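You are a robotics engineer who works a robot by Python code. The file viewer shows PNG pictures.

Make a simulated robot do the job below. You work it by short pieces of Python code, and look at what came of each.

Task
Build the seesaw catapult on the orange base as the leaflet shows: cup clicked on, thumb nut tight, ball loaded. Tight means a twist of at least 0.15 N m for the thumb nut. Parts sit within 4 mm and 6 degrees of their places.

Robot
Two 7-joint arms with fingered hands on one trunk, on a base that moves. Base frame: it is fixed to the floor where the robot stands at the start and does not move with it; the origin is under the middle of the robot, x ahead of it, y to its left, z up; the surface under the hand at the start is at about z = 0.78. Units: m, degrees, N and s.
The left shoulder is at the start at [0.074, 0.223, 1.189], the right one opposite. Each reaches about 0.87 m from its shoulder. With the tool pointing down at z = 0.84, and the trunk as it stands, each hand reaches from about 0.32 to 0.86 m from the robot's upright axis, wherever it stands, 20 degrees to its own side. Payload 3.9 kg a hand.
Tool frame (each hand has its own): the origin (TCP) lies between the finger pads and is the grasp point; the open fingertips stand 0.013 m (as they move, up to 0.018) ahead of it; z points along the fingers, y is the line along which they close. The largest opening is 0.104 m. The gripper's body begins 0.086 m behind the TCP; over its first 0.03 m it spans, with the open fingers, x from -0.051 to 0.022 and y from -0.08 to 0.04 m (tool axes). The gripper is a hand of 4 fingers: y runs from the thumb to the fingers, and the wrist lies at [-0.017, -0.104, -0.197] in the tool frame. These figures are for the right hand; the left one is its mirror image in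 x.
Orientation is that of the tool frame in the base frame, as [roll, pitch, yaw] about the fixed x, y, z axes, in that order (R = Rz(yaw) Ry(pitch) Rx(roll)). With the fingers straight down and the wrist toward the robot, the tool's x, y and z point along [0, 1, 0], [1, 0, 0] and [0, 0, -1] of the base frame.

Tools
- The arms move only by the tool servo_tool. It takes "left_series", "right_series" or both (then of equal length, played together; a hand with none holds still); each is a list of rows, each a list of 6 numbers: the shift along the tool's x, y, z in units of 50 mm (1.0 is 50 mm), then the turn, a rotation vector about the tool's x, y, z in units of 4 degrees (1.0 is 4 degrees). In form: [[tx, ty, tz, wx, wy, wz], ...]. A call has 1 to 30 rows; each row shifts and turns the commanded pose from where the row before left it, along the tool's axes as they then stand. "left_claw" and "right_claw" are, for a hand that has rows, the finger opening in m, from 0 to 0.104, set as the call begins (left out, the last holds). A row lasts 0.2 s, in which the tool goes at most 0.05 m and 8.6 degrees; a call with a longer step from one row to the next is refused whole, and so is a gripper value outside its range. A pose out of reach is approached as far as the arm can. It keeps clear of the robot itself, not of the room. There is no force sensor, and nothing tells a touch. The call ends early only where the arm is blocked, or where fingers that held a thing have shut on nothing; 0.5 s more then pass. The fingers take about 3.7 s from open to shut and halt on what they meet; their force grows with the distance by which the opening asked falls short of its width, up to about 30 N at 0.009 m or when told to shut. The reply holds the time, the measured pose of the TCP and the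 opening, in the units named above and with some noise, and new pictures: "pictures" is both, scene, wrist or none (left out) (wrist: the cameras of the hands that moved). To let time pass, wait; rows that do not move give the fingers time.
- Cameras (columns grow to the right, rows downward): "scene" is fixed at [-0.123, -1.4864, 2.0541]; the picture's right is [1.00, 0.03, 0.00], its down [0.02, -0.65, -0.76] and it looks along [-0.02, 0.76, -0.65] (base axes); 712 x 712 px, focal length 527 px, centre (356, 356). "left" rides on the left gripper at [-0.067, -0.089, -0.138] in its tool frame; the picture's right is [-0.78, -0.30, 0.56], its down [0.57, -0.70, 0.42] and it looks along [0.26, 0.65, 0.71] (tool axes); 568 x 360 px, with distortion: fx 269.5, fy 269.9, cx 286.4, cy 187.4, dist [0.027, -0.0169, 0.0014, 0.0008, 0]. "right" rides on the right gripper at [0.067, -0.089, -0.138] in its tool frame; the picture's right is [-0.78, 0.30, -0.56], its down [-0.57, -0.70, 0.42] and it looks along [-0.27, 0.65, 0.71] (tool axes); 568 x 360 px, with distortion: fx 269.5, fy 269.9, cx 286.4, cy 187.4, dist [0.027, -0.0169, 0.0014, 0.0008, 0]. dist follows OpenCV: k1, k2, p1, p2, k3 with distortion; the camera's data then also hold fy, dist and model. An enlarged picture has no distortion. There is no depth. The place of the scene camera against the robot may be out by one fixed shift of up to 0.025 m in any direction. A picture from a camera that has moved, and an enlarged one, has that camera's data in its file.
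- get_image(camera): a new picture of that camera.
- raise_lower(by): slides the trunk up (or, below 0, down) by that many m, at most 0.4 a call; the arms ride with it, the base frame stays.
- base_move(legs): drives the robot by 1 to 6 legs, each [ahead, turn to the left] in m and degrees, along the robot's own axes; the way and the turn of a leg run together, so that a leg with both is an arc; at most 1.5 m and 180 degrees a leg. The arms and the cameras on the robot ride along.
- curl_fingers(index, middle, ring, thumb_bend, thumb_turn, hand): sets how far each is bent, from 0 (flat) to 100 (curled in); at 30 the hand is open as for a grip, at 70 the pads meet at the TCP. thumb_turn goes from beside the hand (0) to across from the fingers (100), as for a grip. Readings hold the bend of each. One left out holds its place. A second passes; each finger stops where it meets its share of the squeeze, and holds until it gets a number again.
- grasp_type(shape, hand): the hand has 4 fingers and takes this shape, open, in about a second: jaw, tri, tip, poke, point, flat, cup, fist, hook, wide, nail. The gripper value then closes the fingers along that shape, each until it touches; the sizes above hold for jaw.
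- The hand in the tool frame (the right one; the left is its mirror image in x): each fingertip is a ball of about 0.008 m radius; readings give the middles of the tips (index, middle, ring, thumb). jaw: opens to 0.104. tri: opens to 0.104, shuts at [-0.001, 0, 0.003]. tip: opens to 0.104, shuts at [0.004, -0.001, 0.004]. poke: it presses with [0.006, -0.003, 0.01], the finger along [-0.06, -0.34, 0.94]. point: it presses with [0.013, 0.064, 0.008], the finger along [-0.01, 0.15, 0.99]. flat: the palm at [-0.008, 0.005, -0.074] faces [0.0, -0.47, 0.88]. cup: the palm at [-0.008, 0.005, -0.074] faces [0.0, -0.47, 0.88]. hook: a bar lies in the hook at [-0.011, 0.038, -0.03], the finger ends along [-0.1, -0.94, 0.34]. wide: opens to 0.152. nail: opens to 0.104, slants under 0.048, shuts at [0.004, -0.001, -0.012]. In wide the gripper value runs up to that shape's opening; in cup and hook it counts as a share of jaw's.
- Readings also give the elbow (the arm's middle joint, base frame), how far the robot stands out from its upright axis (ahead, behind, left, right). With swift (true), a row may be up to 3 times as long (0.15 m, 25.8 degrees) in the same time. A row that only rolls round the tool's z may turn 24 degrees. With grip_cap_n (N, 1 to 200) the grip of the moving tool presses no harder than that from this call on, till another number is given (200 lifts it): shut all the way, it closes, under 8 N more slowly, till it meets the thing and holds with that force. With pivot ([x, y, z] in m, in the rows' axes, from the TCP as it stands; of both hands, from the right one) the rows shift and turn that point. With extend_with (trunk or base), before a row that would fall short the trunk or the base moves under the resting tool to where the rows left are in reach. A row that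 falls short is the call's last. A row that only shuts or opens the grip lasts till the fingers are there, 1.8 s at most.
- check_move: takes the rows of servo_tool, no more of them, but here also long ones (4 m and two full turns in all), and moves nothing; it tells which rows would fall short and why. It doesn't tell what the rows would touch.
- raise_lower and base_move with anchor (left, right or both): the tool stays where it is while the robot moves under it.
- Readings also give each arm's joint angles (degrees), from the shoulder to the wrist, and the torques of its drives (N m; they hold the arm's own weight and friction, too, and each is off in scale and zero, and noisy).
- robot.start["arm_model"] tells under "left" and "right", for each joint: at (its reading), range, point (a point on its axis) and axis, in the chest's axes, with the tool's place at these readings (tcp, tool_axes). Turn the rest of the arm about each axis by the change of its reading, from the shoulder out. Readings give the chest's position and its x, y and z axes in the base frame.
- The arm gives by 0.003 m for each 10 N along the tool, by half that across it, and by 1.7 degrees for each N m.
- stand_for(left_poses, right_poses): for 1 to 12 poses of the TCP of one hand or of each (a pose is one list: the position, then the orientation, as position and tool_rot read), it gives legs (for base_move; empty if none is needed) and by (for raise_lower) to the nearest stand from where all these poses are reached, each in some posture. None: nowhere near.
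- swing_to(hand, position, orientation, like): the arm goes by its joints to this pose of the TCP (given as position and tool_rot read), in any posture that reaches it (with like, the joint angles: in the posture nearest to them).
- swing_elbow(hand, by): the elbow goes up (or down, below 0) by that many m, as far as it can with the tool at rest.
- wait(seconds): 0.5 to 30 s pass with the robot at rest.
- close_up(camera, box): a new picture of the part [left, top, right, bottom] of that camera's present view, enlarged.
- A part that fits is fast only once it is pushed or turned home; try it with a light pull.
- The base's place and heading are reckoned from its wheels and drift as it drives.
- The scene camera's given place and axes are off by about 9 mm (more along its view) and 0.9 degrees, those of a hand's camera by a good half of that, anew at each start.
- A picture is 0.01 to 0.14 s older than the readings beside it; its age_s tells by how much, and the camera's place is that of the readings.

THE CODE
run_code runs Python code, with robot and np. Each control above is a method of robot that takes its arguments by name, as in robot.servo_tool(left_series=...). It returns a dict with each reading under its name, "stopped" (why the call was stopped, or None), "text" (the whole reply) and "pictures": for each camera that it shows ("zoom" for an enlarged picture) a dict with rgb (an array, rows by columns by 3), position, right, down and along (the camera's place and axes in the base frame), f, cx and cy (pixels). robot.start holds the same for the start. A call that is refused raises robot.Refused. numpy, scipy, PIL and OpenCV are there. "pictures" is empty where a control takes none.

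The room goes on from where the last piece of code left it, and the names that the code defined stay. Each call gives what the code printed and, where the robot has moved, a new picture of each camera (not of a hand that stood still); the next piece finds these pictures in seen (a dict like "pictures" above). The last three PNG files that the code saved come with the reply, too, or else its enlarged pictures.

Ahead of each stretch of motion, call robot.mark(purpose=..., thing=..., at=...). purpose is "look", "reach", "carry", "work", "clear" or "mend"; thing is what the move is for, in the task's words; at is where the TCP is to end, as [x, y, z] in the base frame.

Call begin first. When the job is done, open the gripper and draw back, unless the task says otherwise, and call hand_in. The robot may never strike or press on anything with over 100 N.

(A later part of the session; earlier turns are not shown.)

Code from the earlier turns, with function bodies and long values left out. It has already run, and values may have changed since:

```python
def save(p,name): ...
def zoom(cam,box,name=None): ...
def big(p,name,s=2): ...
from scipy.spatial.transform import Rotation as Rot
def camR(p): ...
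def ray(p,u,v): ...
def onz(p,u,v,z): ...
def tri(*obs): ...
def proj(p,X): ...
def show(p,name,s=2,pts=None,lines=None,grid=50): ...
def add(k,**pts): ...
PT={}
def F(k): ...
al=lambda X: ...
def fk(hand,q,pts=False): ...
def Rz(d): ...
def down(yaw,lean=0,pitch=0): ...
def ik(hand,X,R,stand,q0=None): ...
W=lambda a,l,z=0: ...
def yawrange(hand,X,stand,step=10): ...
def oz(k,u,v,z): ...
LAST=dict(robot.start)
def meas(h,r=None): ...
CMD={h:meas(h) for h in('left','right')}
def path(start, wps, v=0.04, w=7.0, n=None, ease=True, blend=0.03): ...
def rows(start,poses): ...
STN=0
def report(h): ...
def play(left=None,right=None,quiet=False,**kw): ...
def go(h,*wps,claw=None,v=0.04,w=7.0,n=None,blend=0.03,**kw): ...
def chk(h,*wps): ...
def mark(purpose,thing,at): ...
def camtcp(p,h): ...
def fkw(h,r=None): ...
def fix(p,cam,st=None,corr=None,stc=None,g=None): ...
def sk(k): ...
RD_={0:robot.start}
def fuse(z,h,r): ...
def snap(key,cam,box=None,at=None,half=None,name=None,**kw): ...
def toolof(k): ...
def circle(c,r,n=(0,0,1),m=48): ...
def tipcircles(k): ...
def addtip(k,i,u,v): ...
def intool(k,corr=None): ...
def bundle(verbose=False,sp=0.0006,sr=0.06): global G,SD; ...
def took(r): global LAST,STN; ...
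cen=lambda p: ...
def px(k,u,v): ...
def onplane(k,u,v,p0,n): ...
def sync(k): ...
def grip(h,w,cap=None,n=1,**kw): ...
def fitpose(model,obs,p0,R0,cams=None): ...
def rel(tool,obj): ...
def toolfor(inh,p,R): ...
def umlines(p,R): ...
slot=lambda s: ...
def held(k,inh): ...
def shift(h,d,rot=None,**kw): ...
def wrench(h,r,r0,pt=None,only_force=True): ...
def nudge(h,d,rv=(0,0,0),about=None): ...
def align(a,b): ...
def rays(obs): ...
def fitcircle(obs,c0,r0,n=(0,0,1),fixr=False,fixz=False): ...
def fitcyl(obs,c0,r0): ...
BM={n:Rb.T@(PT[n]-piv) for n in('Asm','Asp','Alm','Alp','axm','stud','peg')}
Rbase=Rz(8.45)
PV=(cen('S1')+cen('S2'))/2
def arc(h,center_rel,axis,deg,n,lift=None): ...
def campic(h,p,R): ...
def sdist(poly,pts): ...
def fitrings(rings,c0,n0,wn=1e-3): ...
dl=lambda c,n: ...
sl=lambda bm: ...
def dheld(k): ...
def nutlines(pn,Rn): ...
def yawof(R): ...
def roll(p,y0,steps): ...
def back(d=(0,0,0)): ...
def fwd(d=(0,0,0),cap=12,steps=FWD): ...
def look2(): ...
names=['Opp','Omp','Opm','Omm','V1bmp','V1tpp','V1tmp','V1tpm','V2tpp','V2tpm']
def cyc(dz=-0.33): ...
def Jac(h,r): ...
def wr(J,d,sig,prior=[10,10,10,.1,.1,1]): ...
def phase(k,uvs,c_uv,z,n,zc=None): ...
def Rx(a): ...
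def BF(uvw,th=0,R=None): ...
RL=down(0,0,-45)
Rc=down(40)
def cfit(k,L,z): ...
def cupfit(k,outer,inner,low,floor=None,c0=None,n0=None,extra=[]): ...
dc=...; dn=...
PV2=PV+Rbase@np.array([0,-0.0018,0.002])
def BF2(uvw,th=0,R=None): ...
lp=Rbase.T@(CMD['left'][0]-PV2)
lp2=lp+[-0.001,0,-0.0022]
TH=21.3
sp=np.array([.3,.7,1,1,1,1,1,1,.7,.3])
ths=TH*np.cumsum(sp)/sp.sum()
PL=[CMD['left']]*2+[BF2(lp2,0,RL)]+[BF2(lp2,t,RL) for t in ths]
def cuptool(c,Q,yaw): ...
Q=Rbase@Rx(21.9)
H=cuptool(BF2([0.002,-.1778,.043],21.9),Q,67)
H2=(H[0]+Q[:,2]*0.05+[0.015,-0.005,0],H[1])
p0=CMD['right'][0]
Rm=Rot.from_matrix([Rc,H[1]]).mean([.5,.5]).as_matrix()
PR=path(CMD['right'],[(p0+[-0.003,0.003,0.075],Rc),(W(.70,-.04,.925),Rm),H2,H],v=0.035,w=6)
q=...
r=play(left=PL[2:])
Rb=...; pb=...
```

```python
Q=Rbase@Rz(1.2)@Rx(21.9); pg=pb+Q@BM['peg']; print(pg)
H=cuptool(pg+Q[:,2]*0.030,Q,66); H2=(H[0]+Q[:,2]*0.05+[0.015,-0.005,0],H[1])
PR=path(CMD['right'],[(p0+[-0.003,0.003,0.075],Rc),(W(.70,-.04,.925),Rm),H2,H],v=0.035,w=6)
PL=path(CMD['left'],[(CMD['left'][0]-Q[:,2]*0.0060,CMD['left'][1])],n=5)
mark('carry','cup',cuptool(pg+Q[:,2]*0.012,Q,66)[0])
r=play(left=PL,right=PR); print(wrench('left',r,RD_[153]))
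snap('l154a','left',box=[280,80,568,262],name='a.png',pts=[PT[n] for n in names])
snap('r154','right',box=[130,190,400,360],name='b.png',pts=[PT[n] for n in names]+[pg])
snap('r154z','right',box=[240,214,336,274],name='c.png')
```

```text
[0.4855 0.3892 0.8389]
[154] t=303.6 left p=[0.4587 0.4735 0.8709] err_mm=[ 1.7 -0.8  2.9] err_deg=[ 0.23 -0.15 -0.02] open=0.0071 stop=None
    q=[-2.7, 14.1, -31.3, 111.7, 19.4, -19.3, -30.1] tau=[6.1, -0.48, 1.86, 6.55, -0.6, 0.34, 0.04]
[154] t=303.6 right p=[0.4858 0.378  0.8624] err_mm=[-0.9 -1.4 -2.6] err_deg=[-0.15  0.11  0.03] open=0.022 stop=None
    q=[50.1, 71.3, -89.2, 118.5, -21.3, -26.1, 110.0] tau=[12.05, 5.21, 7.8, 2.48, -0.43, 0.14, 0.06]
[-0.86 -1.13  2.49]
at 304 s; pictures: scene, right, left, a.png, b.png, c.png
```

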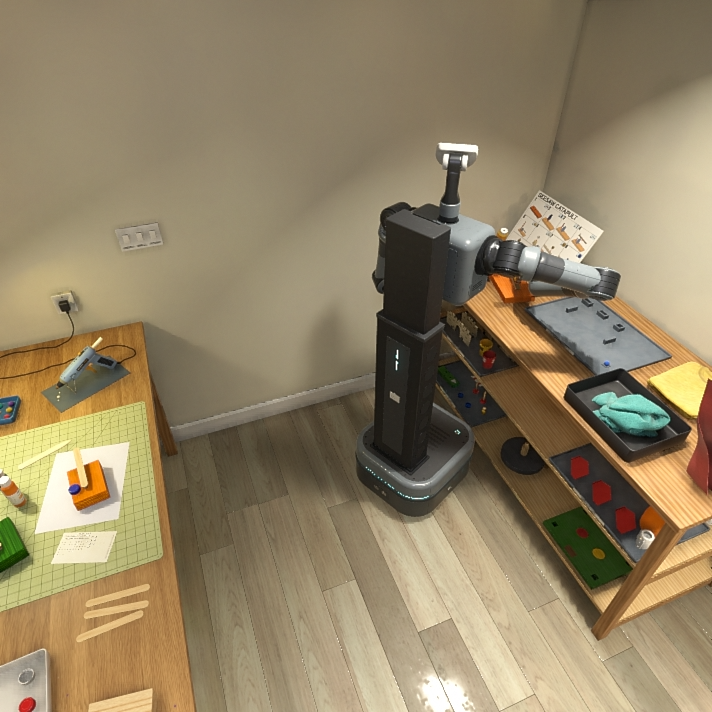

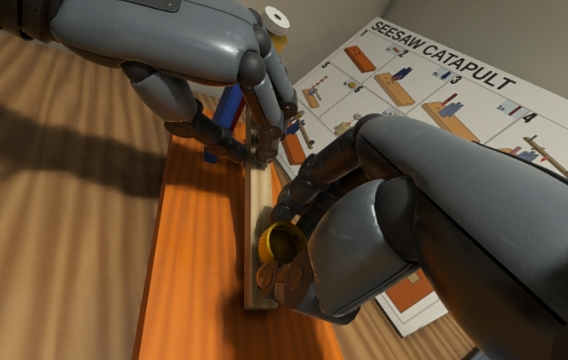

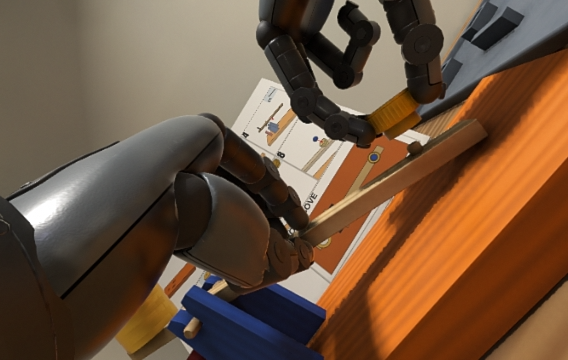

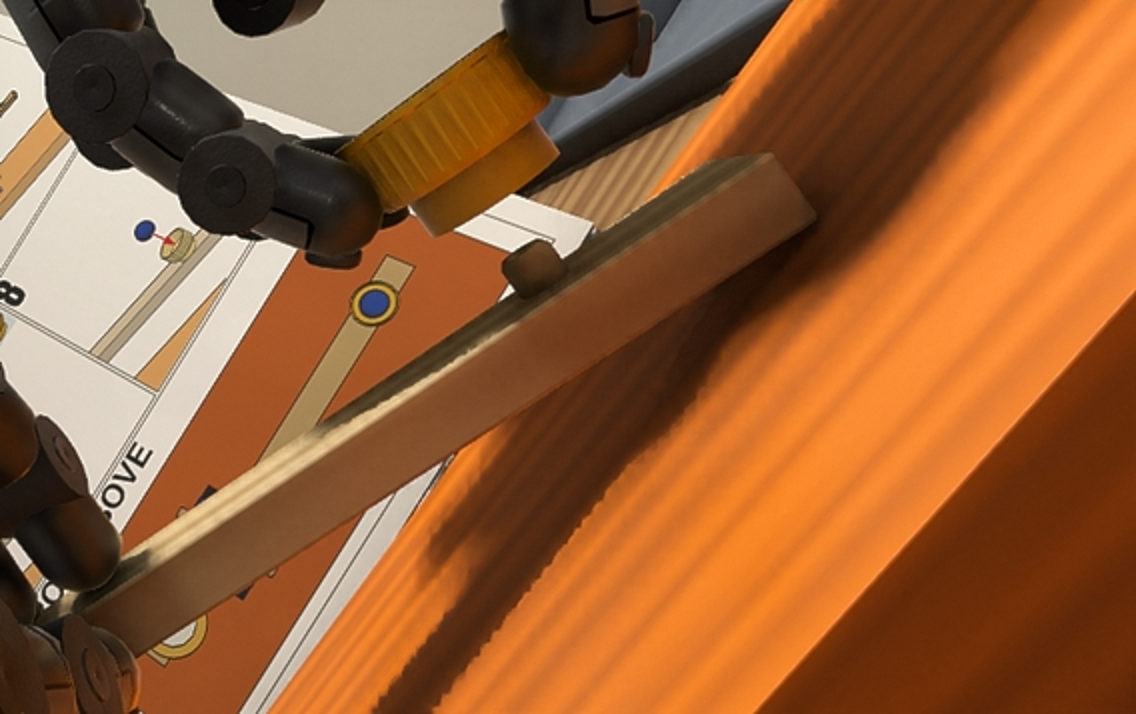

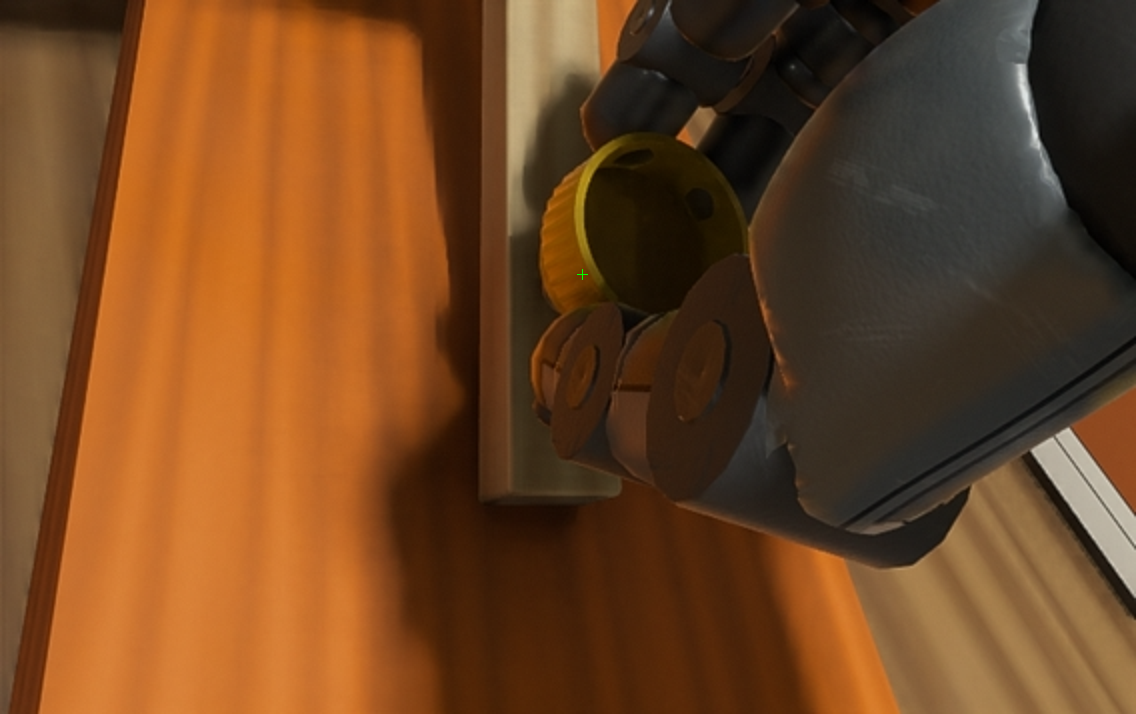

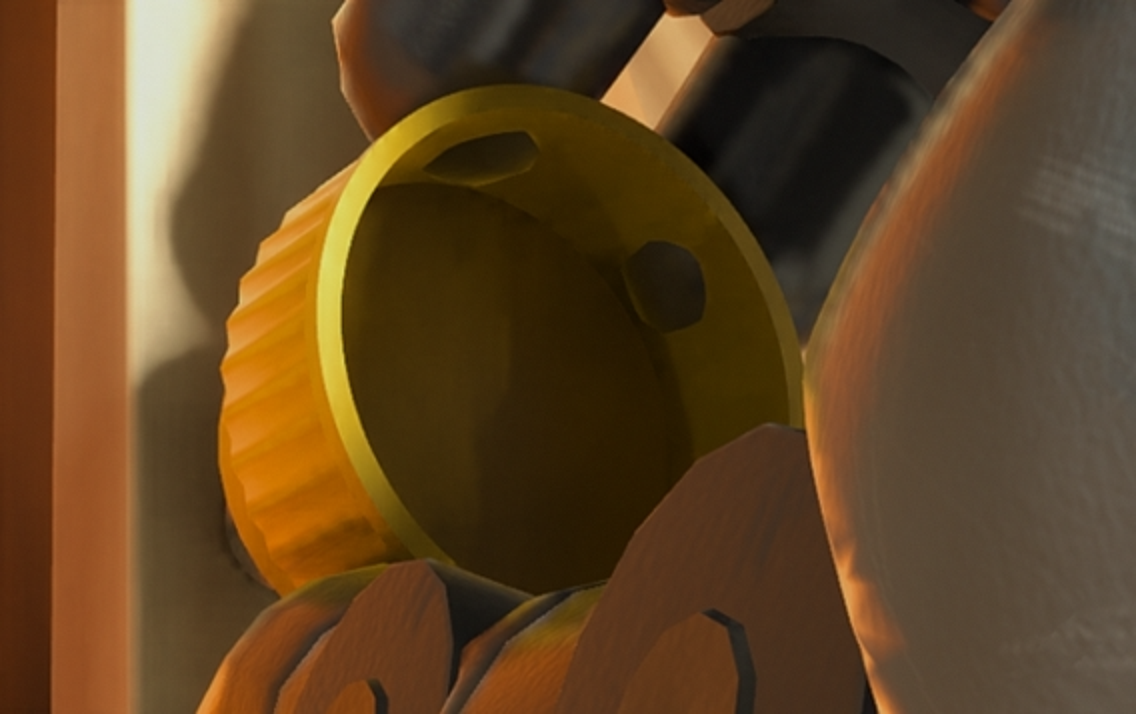

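```python
LC=[345,80,495,175]
snap('l154z','left',box=LC,name='a.png')
snap('l154b','left',box=[120,215,350,360],name='b.png',pts=[PT[n] for n in names])
snap('r154b','right',box=[110,0,400,184],name='c.png',pts=[PT[n] for n in names])
```

```text
at 304 s; pictures: a.png, b.png, c.png
```

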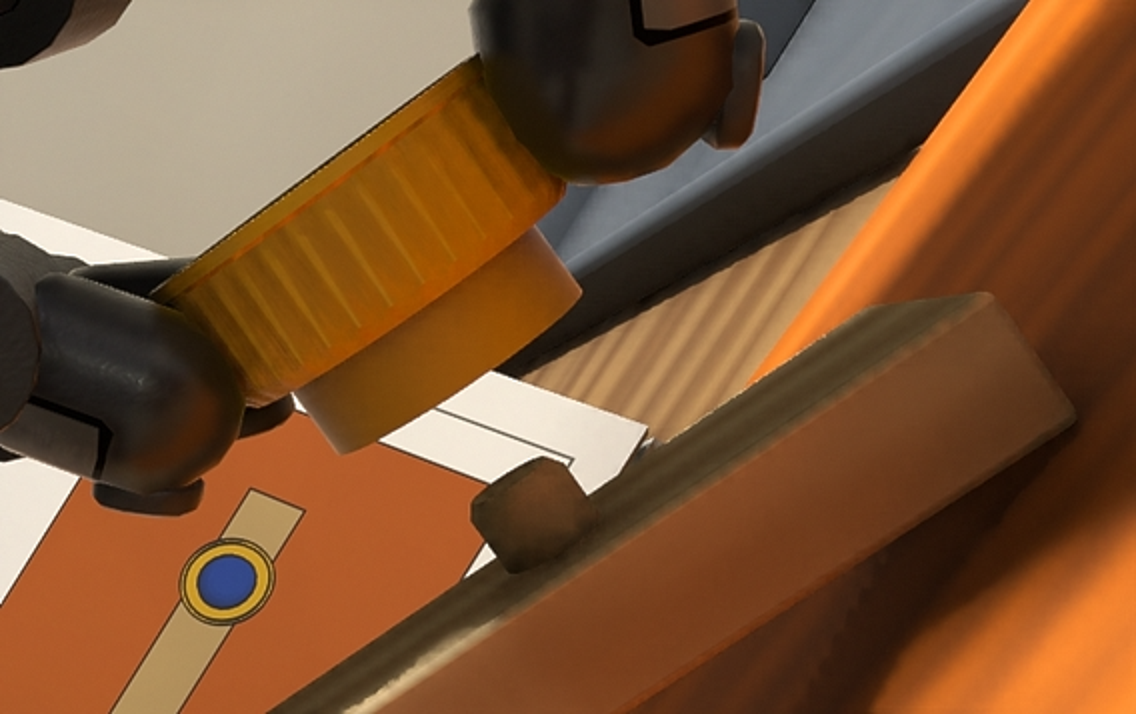

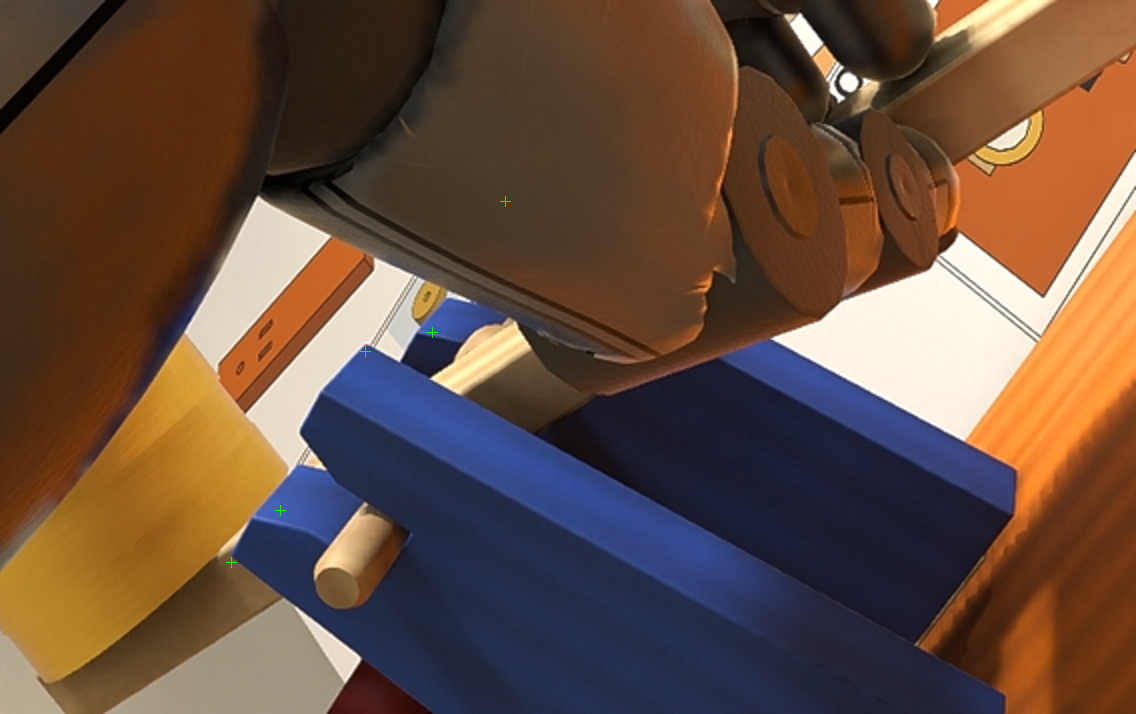

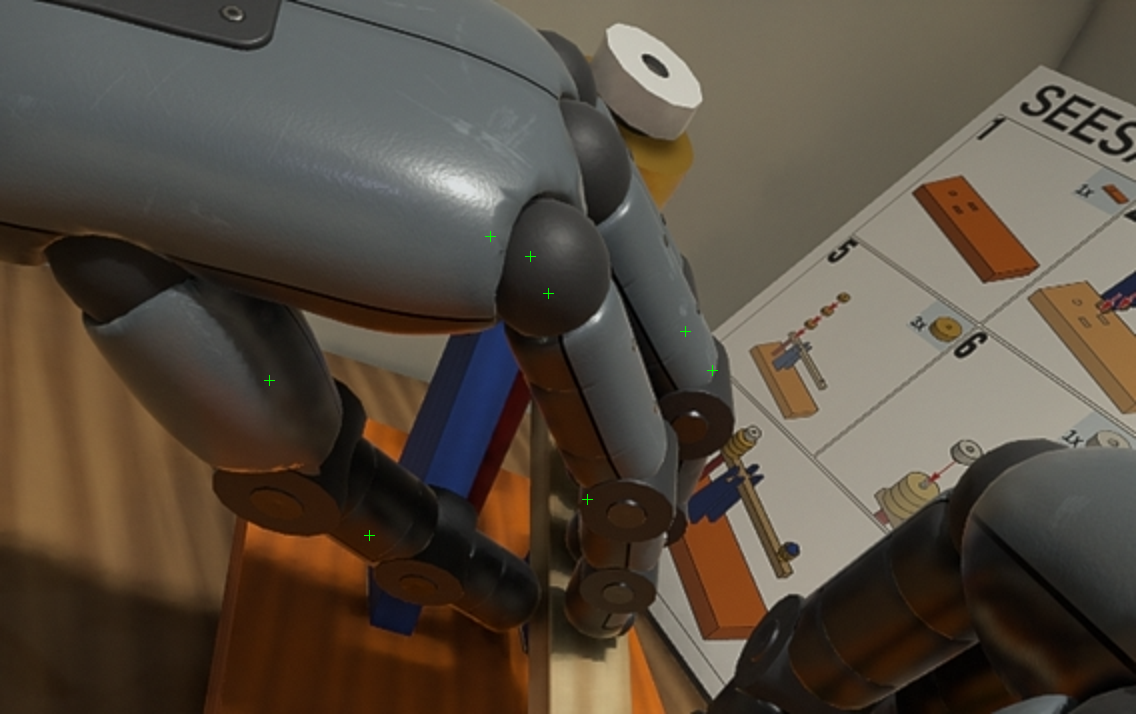

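```python
BM['Almb']=np.array([-0.0098,-0.21,-0.0064])
pb,Rb=fitpose(BM,{'l154z':dict(Alm=(989,292),Alp=(868,307),Almb=(1078,420),peg=(510,471)),'l154b':dict(axm=(338,587),Asm=(38,679)),'r154':dict(Alm=(510,494),Alp=(621,495),Almb=(479,502)),'r154b':dict(nut=(655,66))},PV,Q)
print(Rbase.T@(pb-PV)*1000, Rot.from_matrix(Rbase.T@Rb).as_euler('xyz',degrees=True), (pb+Rb@BM['Almb']))
pg=pb+Rb@BM['peg']
o_=[(317,300),(358,163),(430,103),(510,84),(600,103),(700,171),(770,270),(802,365),(332,425),(382,518)]; i_=[(342,310),(378,188),(788,420),(440,552)]; lo_=[(220,368),(227,319),(241,276),(261,242),(287,213)]
c,n,dc,dn=cupfit('r154z',o_,i_,lo_,[(420,182),(480,193),(385,186)])
print('right only: foot-peg',Rb.T@(c-n*.0188-pg)*1000,Rb.T@n)
for rf in (.010,.0105,.011):
  for hf in (.018,.019):
    c2,n2,_,_=cupfit('r154z',o_,i_,lo_,None,extra=[(.01526,0,{'l154z':[(153,294),(478,55),(300,177)]}),(rf,-hf,{'l154z':[(341,454),(582,293),(440,402),(500,364)]})])
    print(rf,hf,'both: foot-peg',Rb.T@(c2-n2*hf-pg)*1000,Rb.T@n2)
def cuplines(c,n): return [circle(c,.01526,n,60),circle(c-n*.011,.0149,n,60),circle(c-n*.0188,.0105,n,60),[c,c-n*.035]]
def beamlines(): return [[pb+Rb@[s*.0098,-.21,.0051],pb+Rb@[s*.0098,-.1,.0051]] for s in(-1,1)]+[circle(pg,.003,Rb[:,2],30),circle(pg-Rb[:,2]*.0067,.004,Rb[:,2],30),[pb+Rb@[-.0098,-.21,-.0064],pb+Rb@[-.0098,-.1,-.0064]]]
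show(F('l154z'),'a.png',2,lines=cuplines(c,n)+beamlines()); show(F('r154z'),'b.png',2,lines=cuplines(c,n)+beamlines())
```

```text
fit [0.4572 0.5564 0.8945] rpy [21.84 -0.49  9.57] res [ 4.  -3.1  1.  -3.3  7.2 -3.8 -4.6 11.9  0.1  1.9  1.3 -0.2  6.4 -4.3  3.8 -7.4  3.8 -1.3  5.6 -6.9]
[-1.0405  0.5323  1.7682] [21.8435 -0.4852  1.1213] [0.4802 0.365  0.8103]
rings [0.4858 0.3768 0.8644] n [ 0.0764 -0.3681  0.9266] res [-0.05  0.08  0.01  0.03 -0.01  0.01 -0.02 -0.04  0.12 -0.08 -0.03 -0.06  0.03  0.03 -0.01 -0.    0.04  0.   -0.05  0.03  0.01 -0.03]
in tool [-0.5908 -0.3571 -2.3439] [ 0.0123  0.016  -0.9998]
right only: foot-peg [-2.1358 -2.1335  9.1781] [ 0.022  -0.004   0.9998]
rings [0.4857 0.3767 0.8646] n [ 0.1072 -0.3897  0.9147] res [ 0.2   0.22 -0.07 -0.2  -0.26 -0.13  0.01  0.12  0.31 -0.    0.2   0.07  0.21  0.03 -0.07 -0.12 -0.16 -0.27 -0.41  0.62  0.94  1.04  0.94  0.2   0.73  0.77]
in tool [-0.5208 -0.4215 -2.5604] [-0.024   0.0005 -0.9997]
0.01 0.018 both: foot-peg [-2.6835 -1.6501 10.2225] [ 0.0487 -0.033   0.9983]
rings [0.4856 0.3763 0.865 ] n [ 0.1048 -0.3933  0.9134] res [ 0.2   0.21 -0.11 -0.28 -0.38 -0.27 -0.13 -0.02  0.3  -0.02  0.21  0.07  0.09  0.02 -0.06 -0.11 -0.16 -0.28 -0.44  0.46  0.47  0.54  0.82  0.08  0.17  0.17]
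in tool [-0.3472 -0.663  -3.0516] [-0.0226 -0.0039 -0.9997]
0.01 0.019 both: foot-peg [-2.9185 -1.7123  9.7181] [ 0.0456 -0.0365  0.9983]
rings [0.4857 0.3766 0.8647] n [ 0.1006 -0.3815  0.9189] res [ 0.14  0.17 -0.07 -0.14 -0.19 -0.08  0.01  0.07  0.27 -0.01  0.15  0.02  0.16  0.05 -0.08 -0.11 -0.13 -0.22 -0.33 -0.69  0.77  1.06  0.76  0.17  0.71  0.78]
in tool [-0.4703 -0.5054 -2.6689] [-0.0151  0.0076 -0.9999]
0.0105 0.018 both: foot-peg [-2.6681 -1.8905 10.3225] [ 0.0435 -0.0229  0.9988]
rings [0.4855 0.3762 0.865 ] n [ 0.1047 -0.3888  0.9154] res [ 0.19  0.21 -0.08 -0.22 -0.3  -0.19 -0.08  0.01  0.29 -0.02  0.2   0.07  0.1   0.01 -0.08 -0.11 -0.15 -0.26 -0.39  0.52  0.39  0.53  0.45 -0.15  0.12  0.14]
in tool [-0.3466 -0.7248 -3.0677] [-0.0212  0.0008 -0.9998]
0.0105 0.019 both: foot-peg [-2.9568 -1.8625  9.7309] [ 0.0463 -0.0315  0.9984]
rings [0.4856 0.3765 0.8648] n [ 0.0954 -0.3758  0.9218] res [ 0.09  0.14 -0.07 -0.11 -0.14 -0.06  0.    0.04  0.24 -0.01  0.1  -0.01  0.11  0.05 -0.08 -0.1  -0.1  -0.18 -0.27 -0.72  0.64  1.06  0.6   0.16  0.69  0.78]
in tool [-0.4269 -0.5717 -2.7626] [-0.0085  0.0123 -0.9999]
0.011 0.018 both: foot-peg [-2.6579 -2.0617 10.4113] [ 0.0394 -0.0159  0.9991]
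rings [0.4855 0.3762 0.865 ] n [ 0.1045 -0.384   0.9174] res [ 0.18  0.22 -0.05 -0.16 -0.22 -0.12 -0.03  0.03  0.28 -0.03  0.19  0.07  0.1   0.   -0.09 -0.12 -0.14 -0.23 -0.35  0.6   0.29  0.52  0.13 -0.35  0.09  0.13]
in tool [-0.3414 -0.7943 -3.0951] [-0.0197  0.0058 -0.9998]
0.011 0.019 both: foot-peg [-3.0018 -2.022   9.7555] [ 0.047  -0.0264  0.9985]
at 304 s; pictures: a.png, b.png
```

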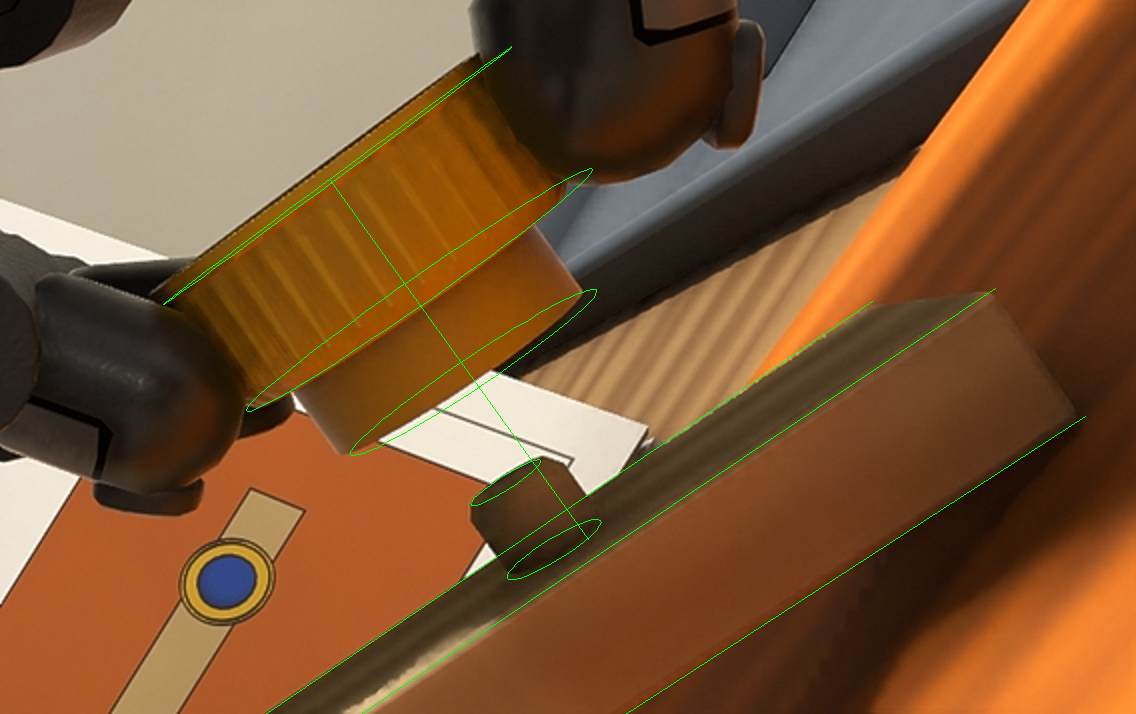

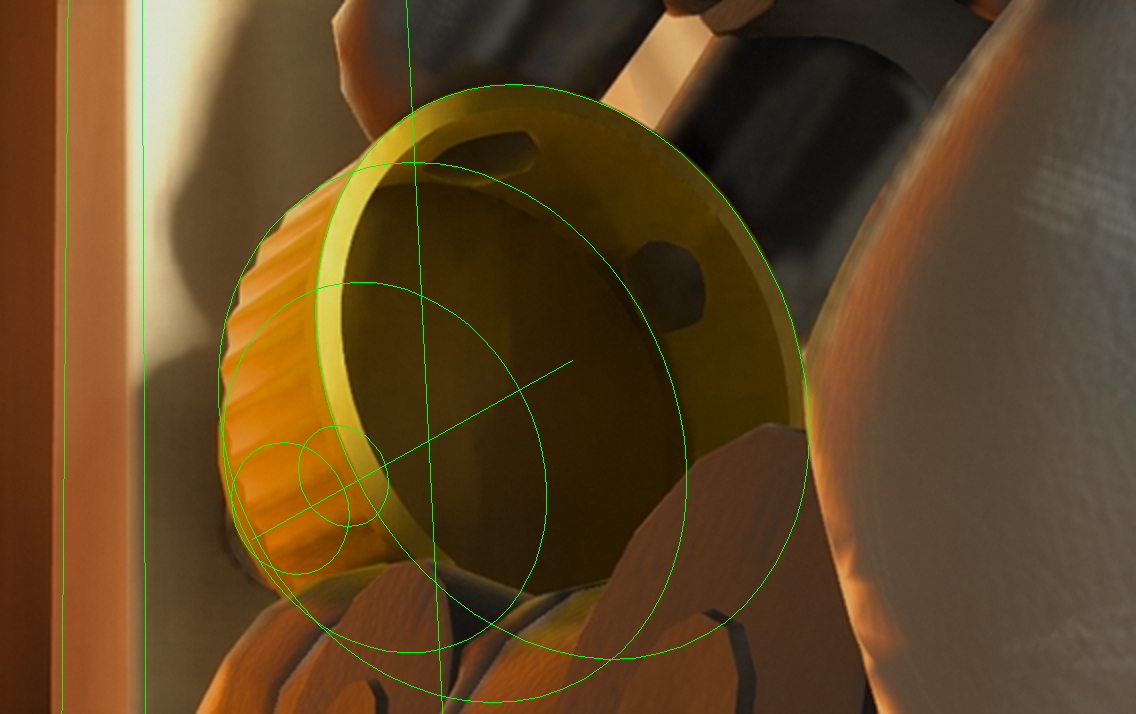

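```python
tp,tR=toolof('r154z'); foot=c-n*.0188-tp
r=go('right',nudge('right',Rb@[1.45,1.4,-8.5],Rb@np.degrees([-0.008,-0.03,0]),foot),n=3)
def lookc():
    a,b='l%dz'%STN,'r%dz'%STN
    snap(a,'left',box=LC); snap(b,'right',box=[240,214,336,274]); snap('r%d'%STN,'right',box=[130,190,400,360])
    c,n=dheld(b); print('by readings: foot-peg',Rb.T@(c-n*.0188-pg)*1000,Rb.T@n)
    show(F(a),'a.png',2,lines=[[pg-Rb[:,2]*.007,pg+Rb[:,2]*.025]]); show(F(b),'b.png',2,lines=cuplines(c,n)[:1]+beamlines()[:1]+beamlines()[-1:])
lookc()
```

```text
[155] t=304.5 right p=[0.4857 0.3838 0.8564] err_mm=[-1.2 -0.2 -1.3] err_deg=[ 0.12 -0.1   0.19] open=0.022 stop=None
    q=[50.0, 69.3, -89.5, 117.3, -21.9, -28.5, 109.0] tau=[12.41, 5.12, 7.13, 2.59, -0.41, -0.08, -0.08]
by readings: foot-peg [-0.5395  0.3815  1.0585] [-0.0123 -0.0006  0.9999]
at 305 s; pictures: scene, right, a.png, b.png
```

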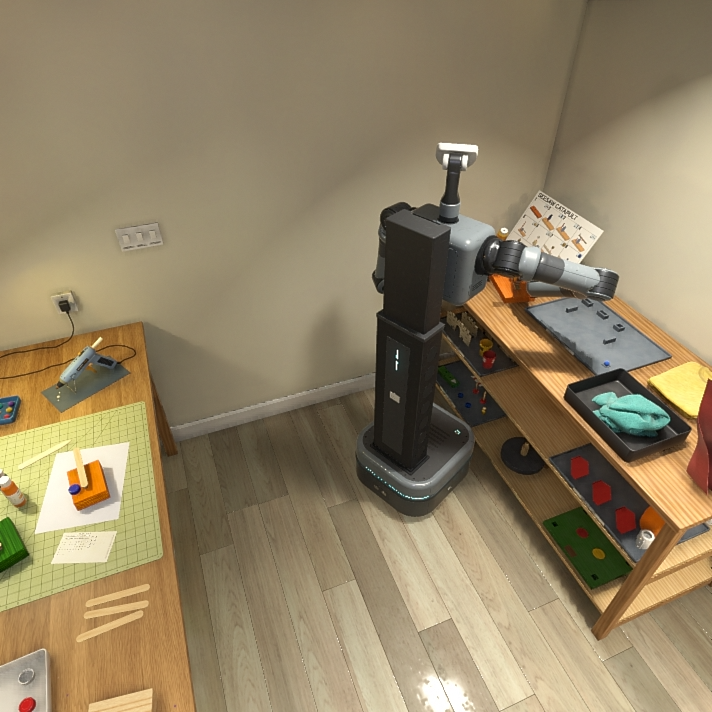

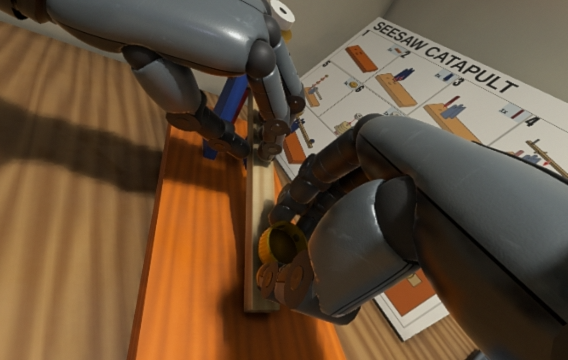

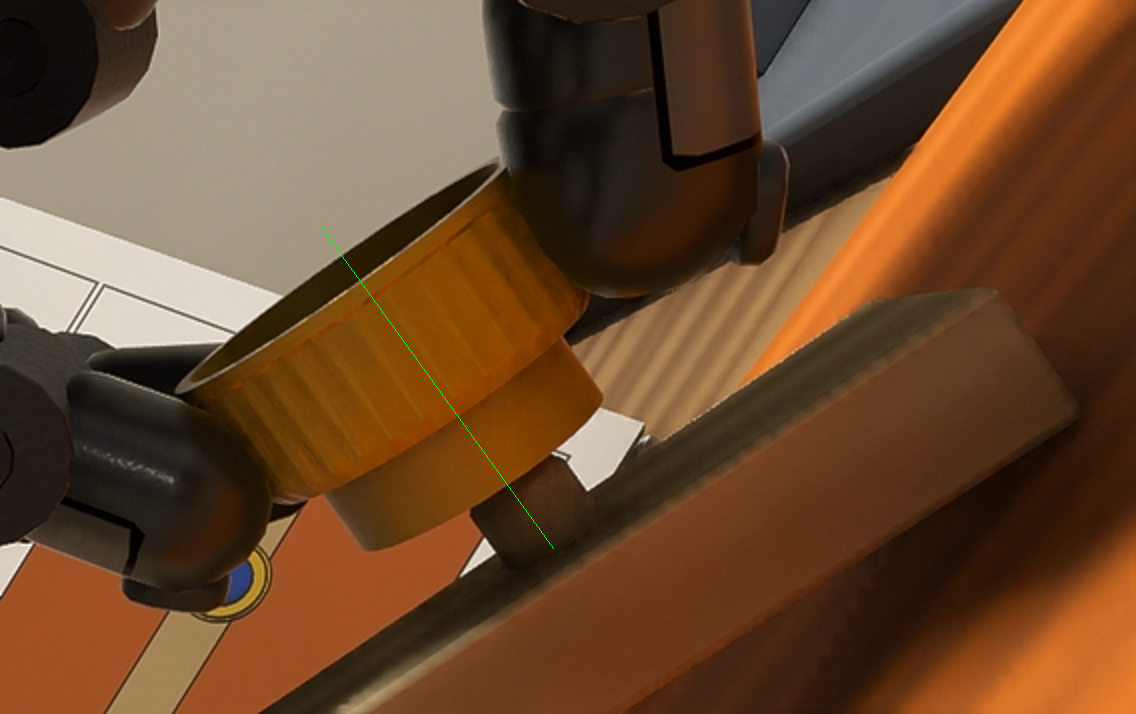

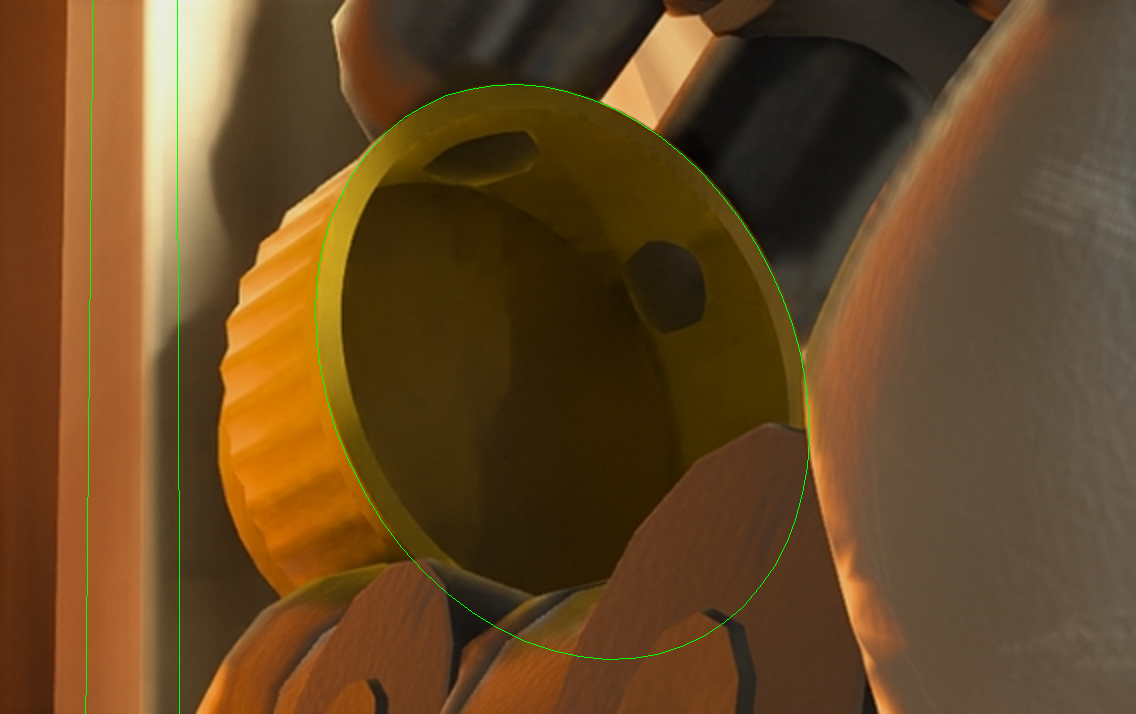

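```python
r=go('right',nudge('right',Rb@[-0.9,-1.3,-0.4]),nudge('right',Rb@[-0.9,-1.3,-2.2]),n=3,blend=0)
print(wrench('right',r,RD_[155]))
lookc()
```

```text
[156] t=305.2 right p=[0.4854 0.3825 0.8537] err_mm=[-0.7 -1.  -1.4] err_deg=[ 0.12 -0.1   0.19] open=0.022 stop=None
    q=[49.5, 69.2, -89.3, 117.1, -22.4, -28.4, 109.2] tau=[12.05, 4.55, 7.57, 2.32, -0.45, 0.07, 0.08]
[ 0.72 -4.09  1.73]
by readings: foot-peg [-0.667  -1.0479 -0.8522] [-0.0118 -0.001   0.9999]
at 305 s; pictures: scene, a.png, b.png
```

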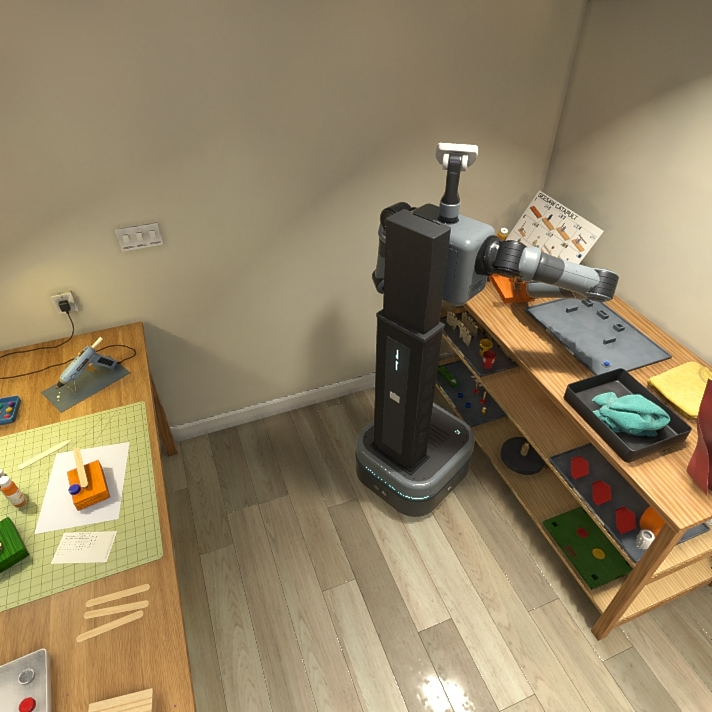

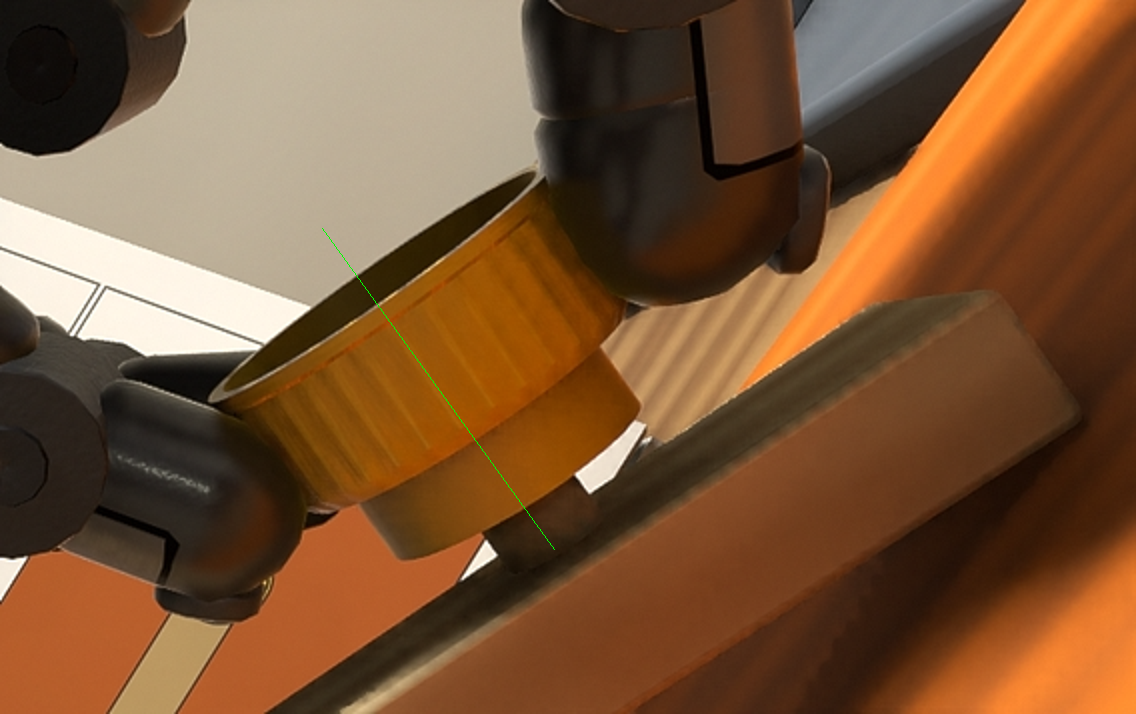

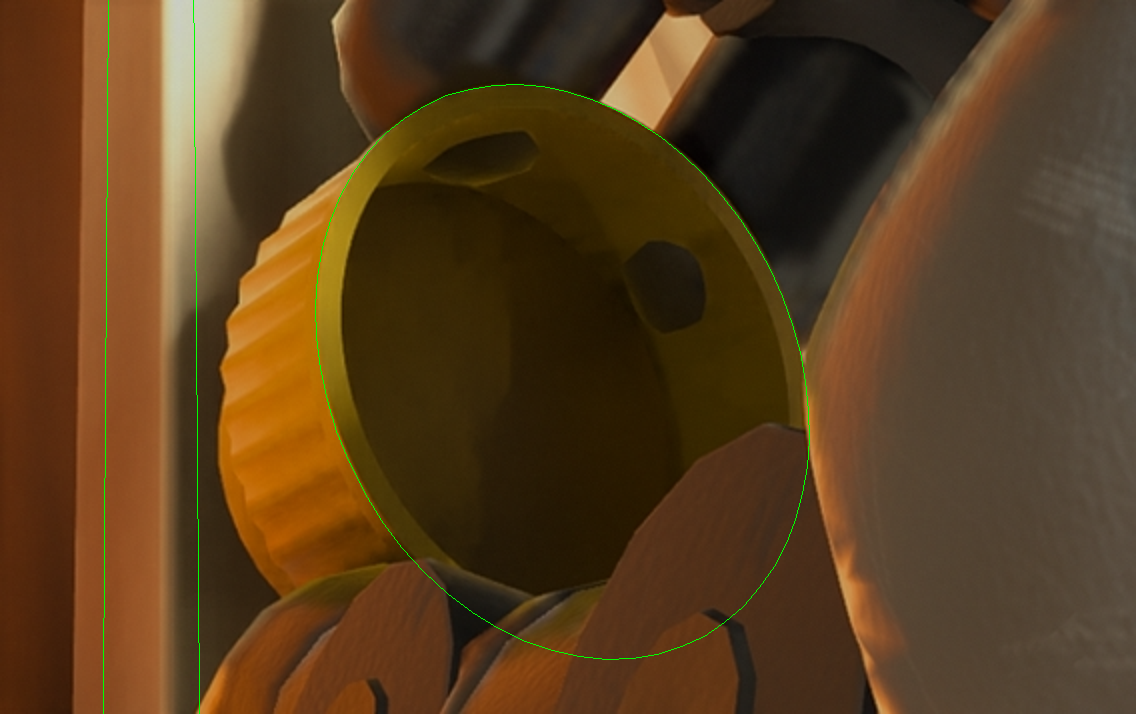

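```python
mark('work','cup',CMD['right'][0]-Rb[:,2]*0.006)
R0=dict(RD_[156]); R0['right_joint torques']=list((np.array(RD_[155]['right_joint torques'])+RD_[156]['right_joint torques'])/2)
def axial(r,r0,h='right'):
    J=Jac(h,r); d=np.array(r[h+'_joint torques'])-np.array(r0[h+'_joint torques']); x=wr(J,d,[.5,.5,.35,.35,.1,.1,.05],prior=[20,20,20,.1,.1,.1])[0]; return (Rb.T@x[:3]).round(1)
r=go('right',nudge('right',Rb@[-0.6,0.1,-3.5]),n=3)
print(axial(r,R0))
lookc()
```

```text
[157] t=306.2 right p=[0.4836 0.3845 0.8514] err_mm=[-1.7 -0.3 -0.5] err_deg=[ 0.12 -0.1   0.19] open=0.022 stop=None
    q=[49.1, 68.5, -89.2, 116.4, -22.8, -28.4, 109.3] tau=[12.59, 4.67, 7.32, 2.44, -0.32, -0.09, -0.04]
[ 0.4  0.6 -0.9]
by readings: foot-peg [-1.4559 -0.5994 -4.4456] [-0.0119 -0.0005  0.9999]
at 306 s; pictures: scene, right, a.png, b.png
```

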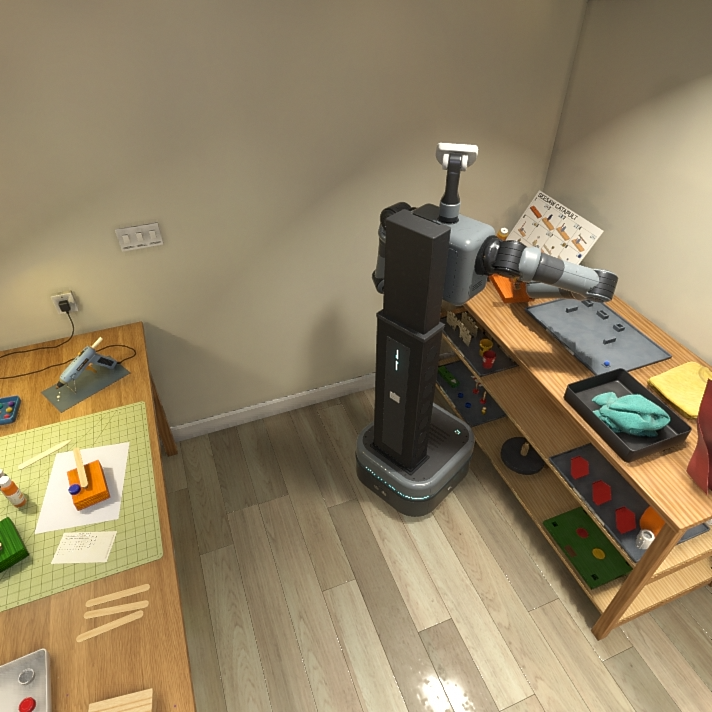

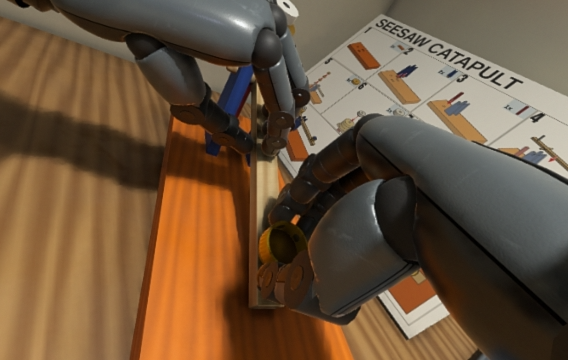

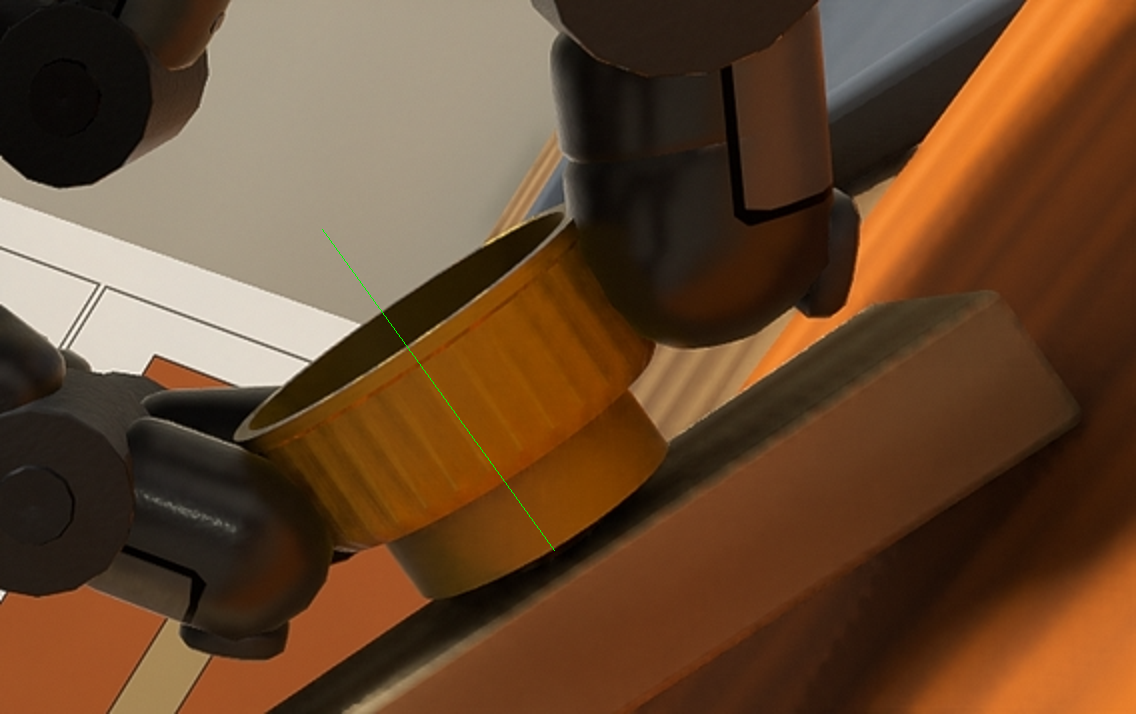

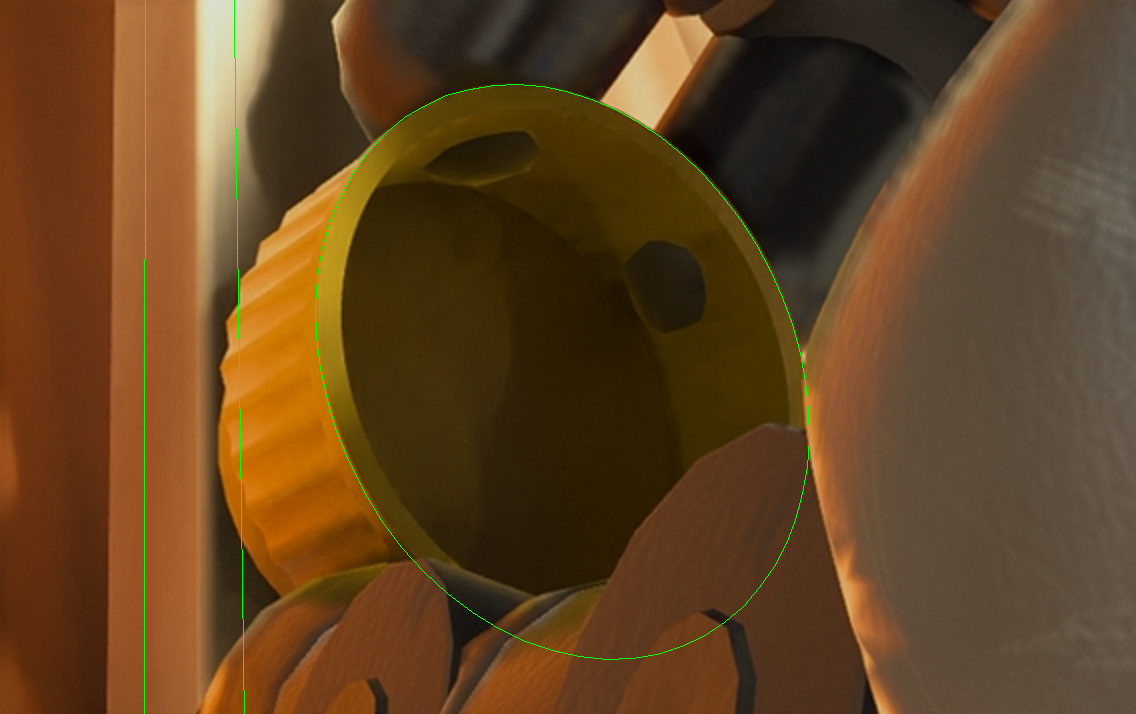

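```python
R0['right_joint torques']=list(np.mean([RD_[s]['right_joint torques'] for s in (155,156,157)],0))
r=go('right',nudge('right',Rb@[0,0,-5.0]),n=4)
print(axial(r,R0))
lookc()
```

```text
[158] t=307.3 right p=[0.4851 0.3851 0.8475] err_mm=[ 0.  -1.5  0.2] err_deg=[ 0.21 -0.13  0.18] open=0.0222 stop=None
    q=[48.7, 67.9, -88.9, 115.7, -23.2, -28.3, 109.3] tau=[11.74, 3.64, 6.06, 2.05, -0.09, 0.04, -0.11]
[ 0.1  1.5 -5.7]
by readings: foot-peg [-1.2866 -1.0186 -6.9788] [-0.0129 -0.0017  0.9999]
at 307 s; pictures: scene, a.png, b.png
```

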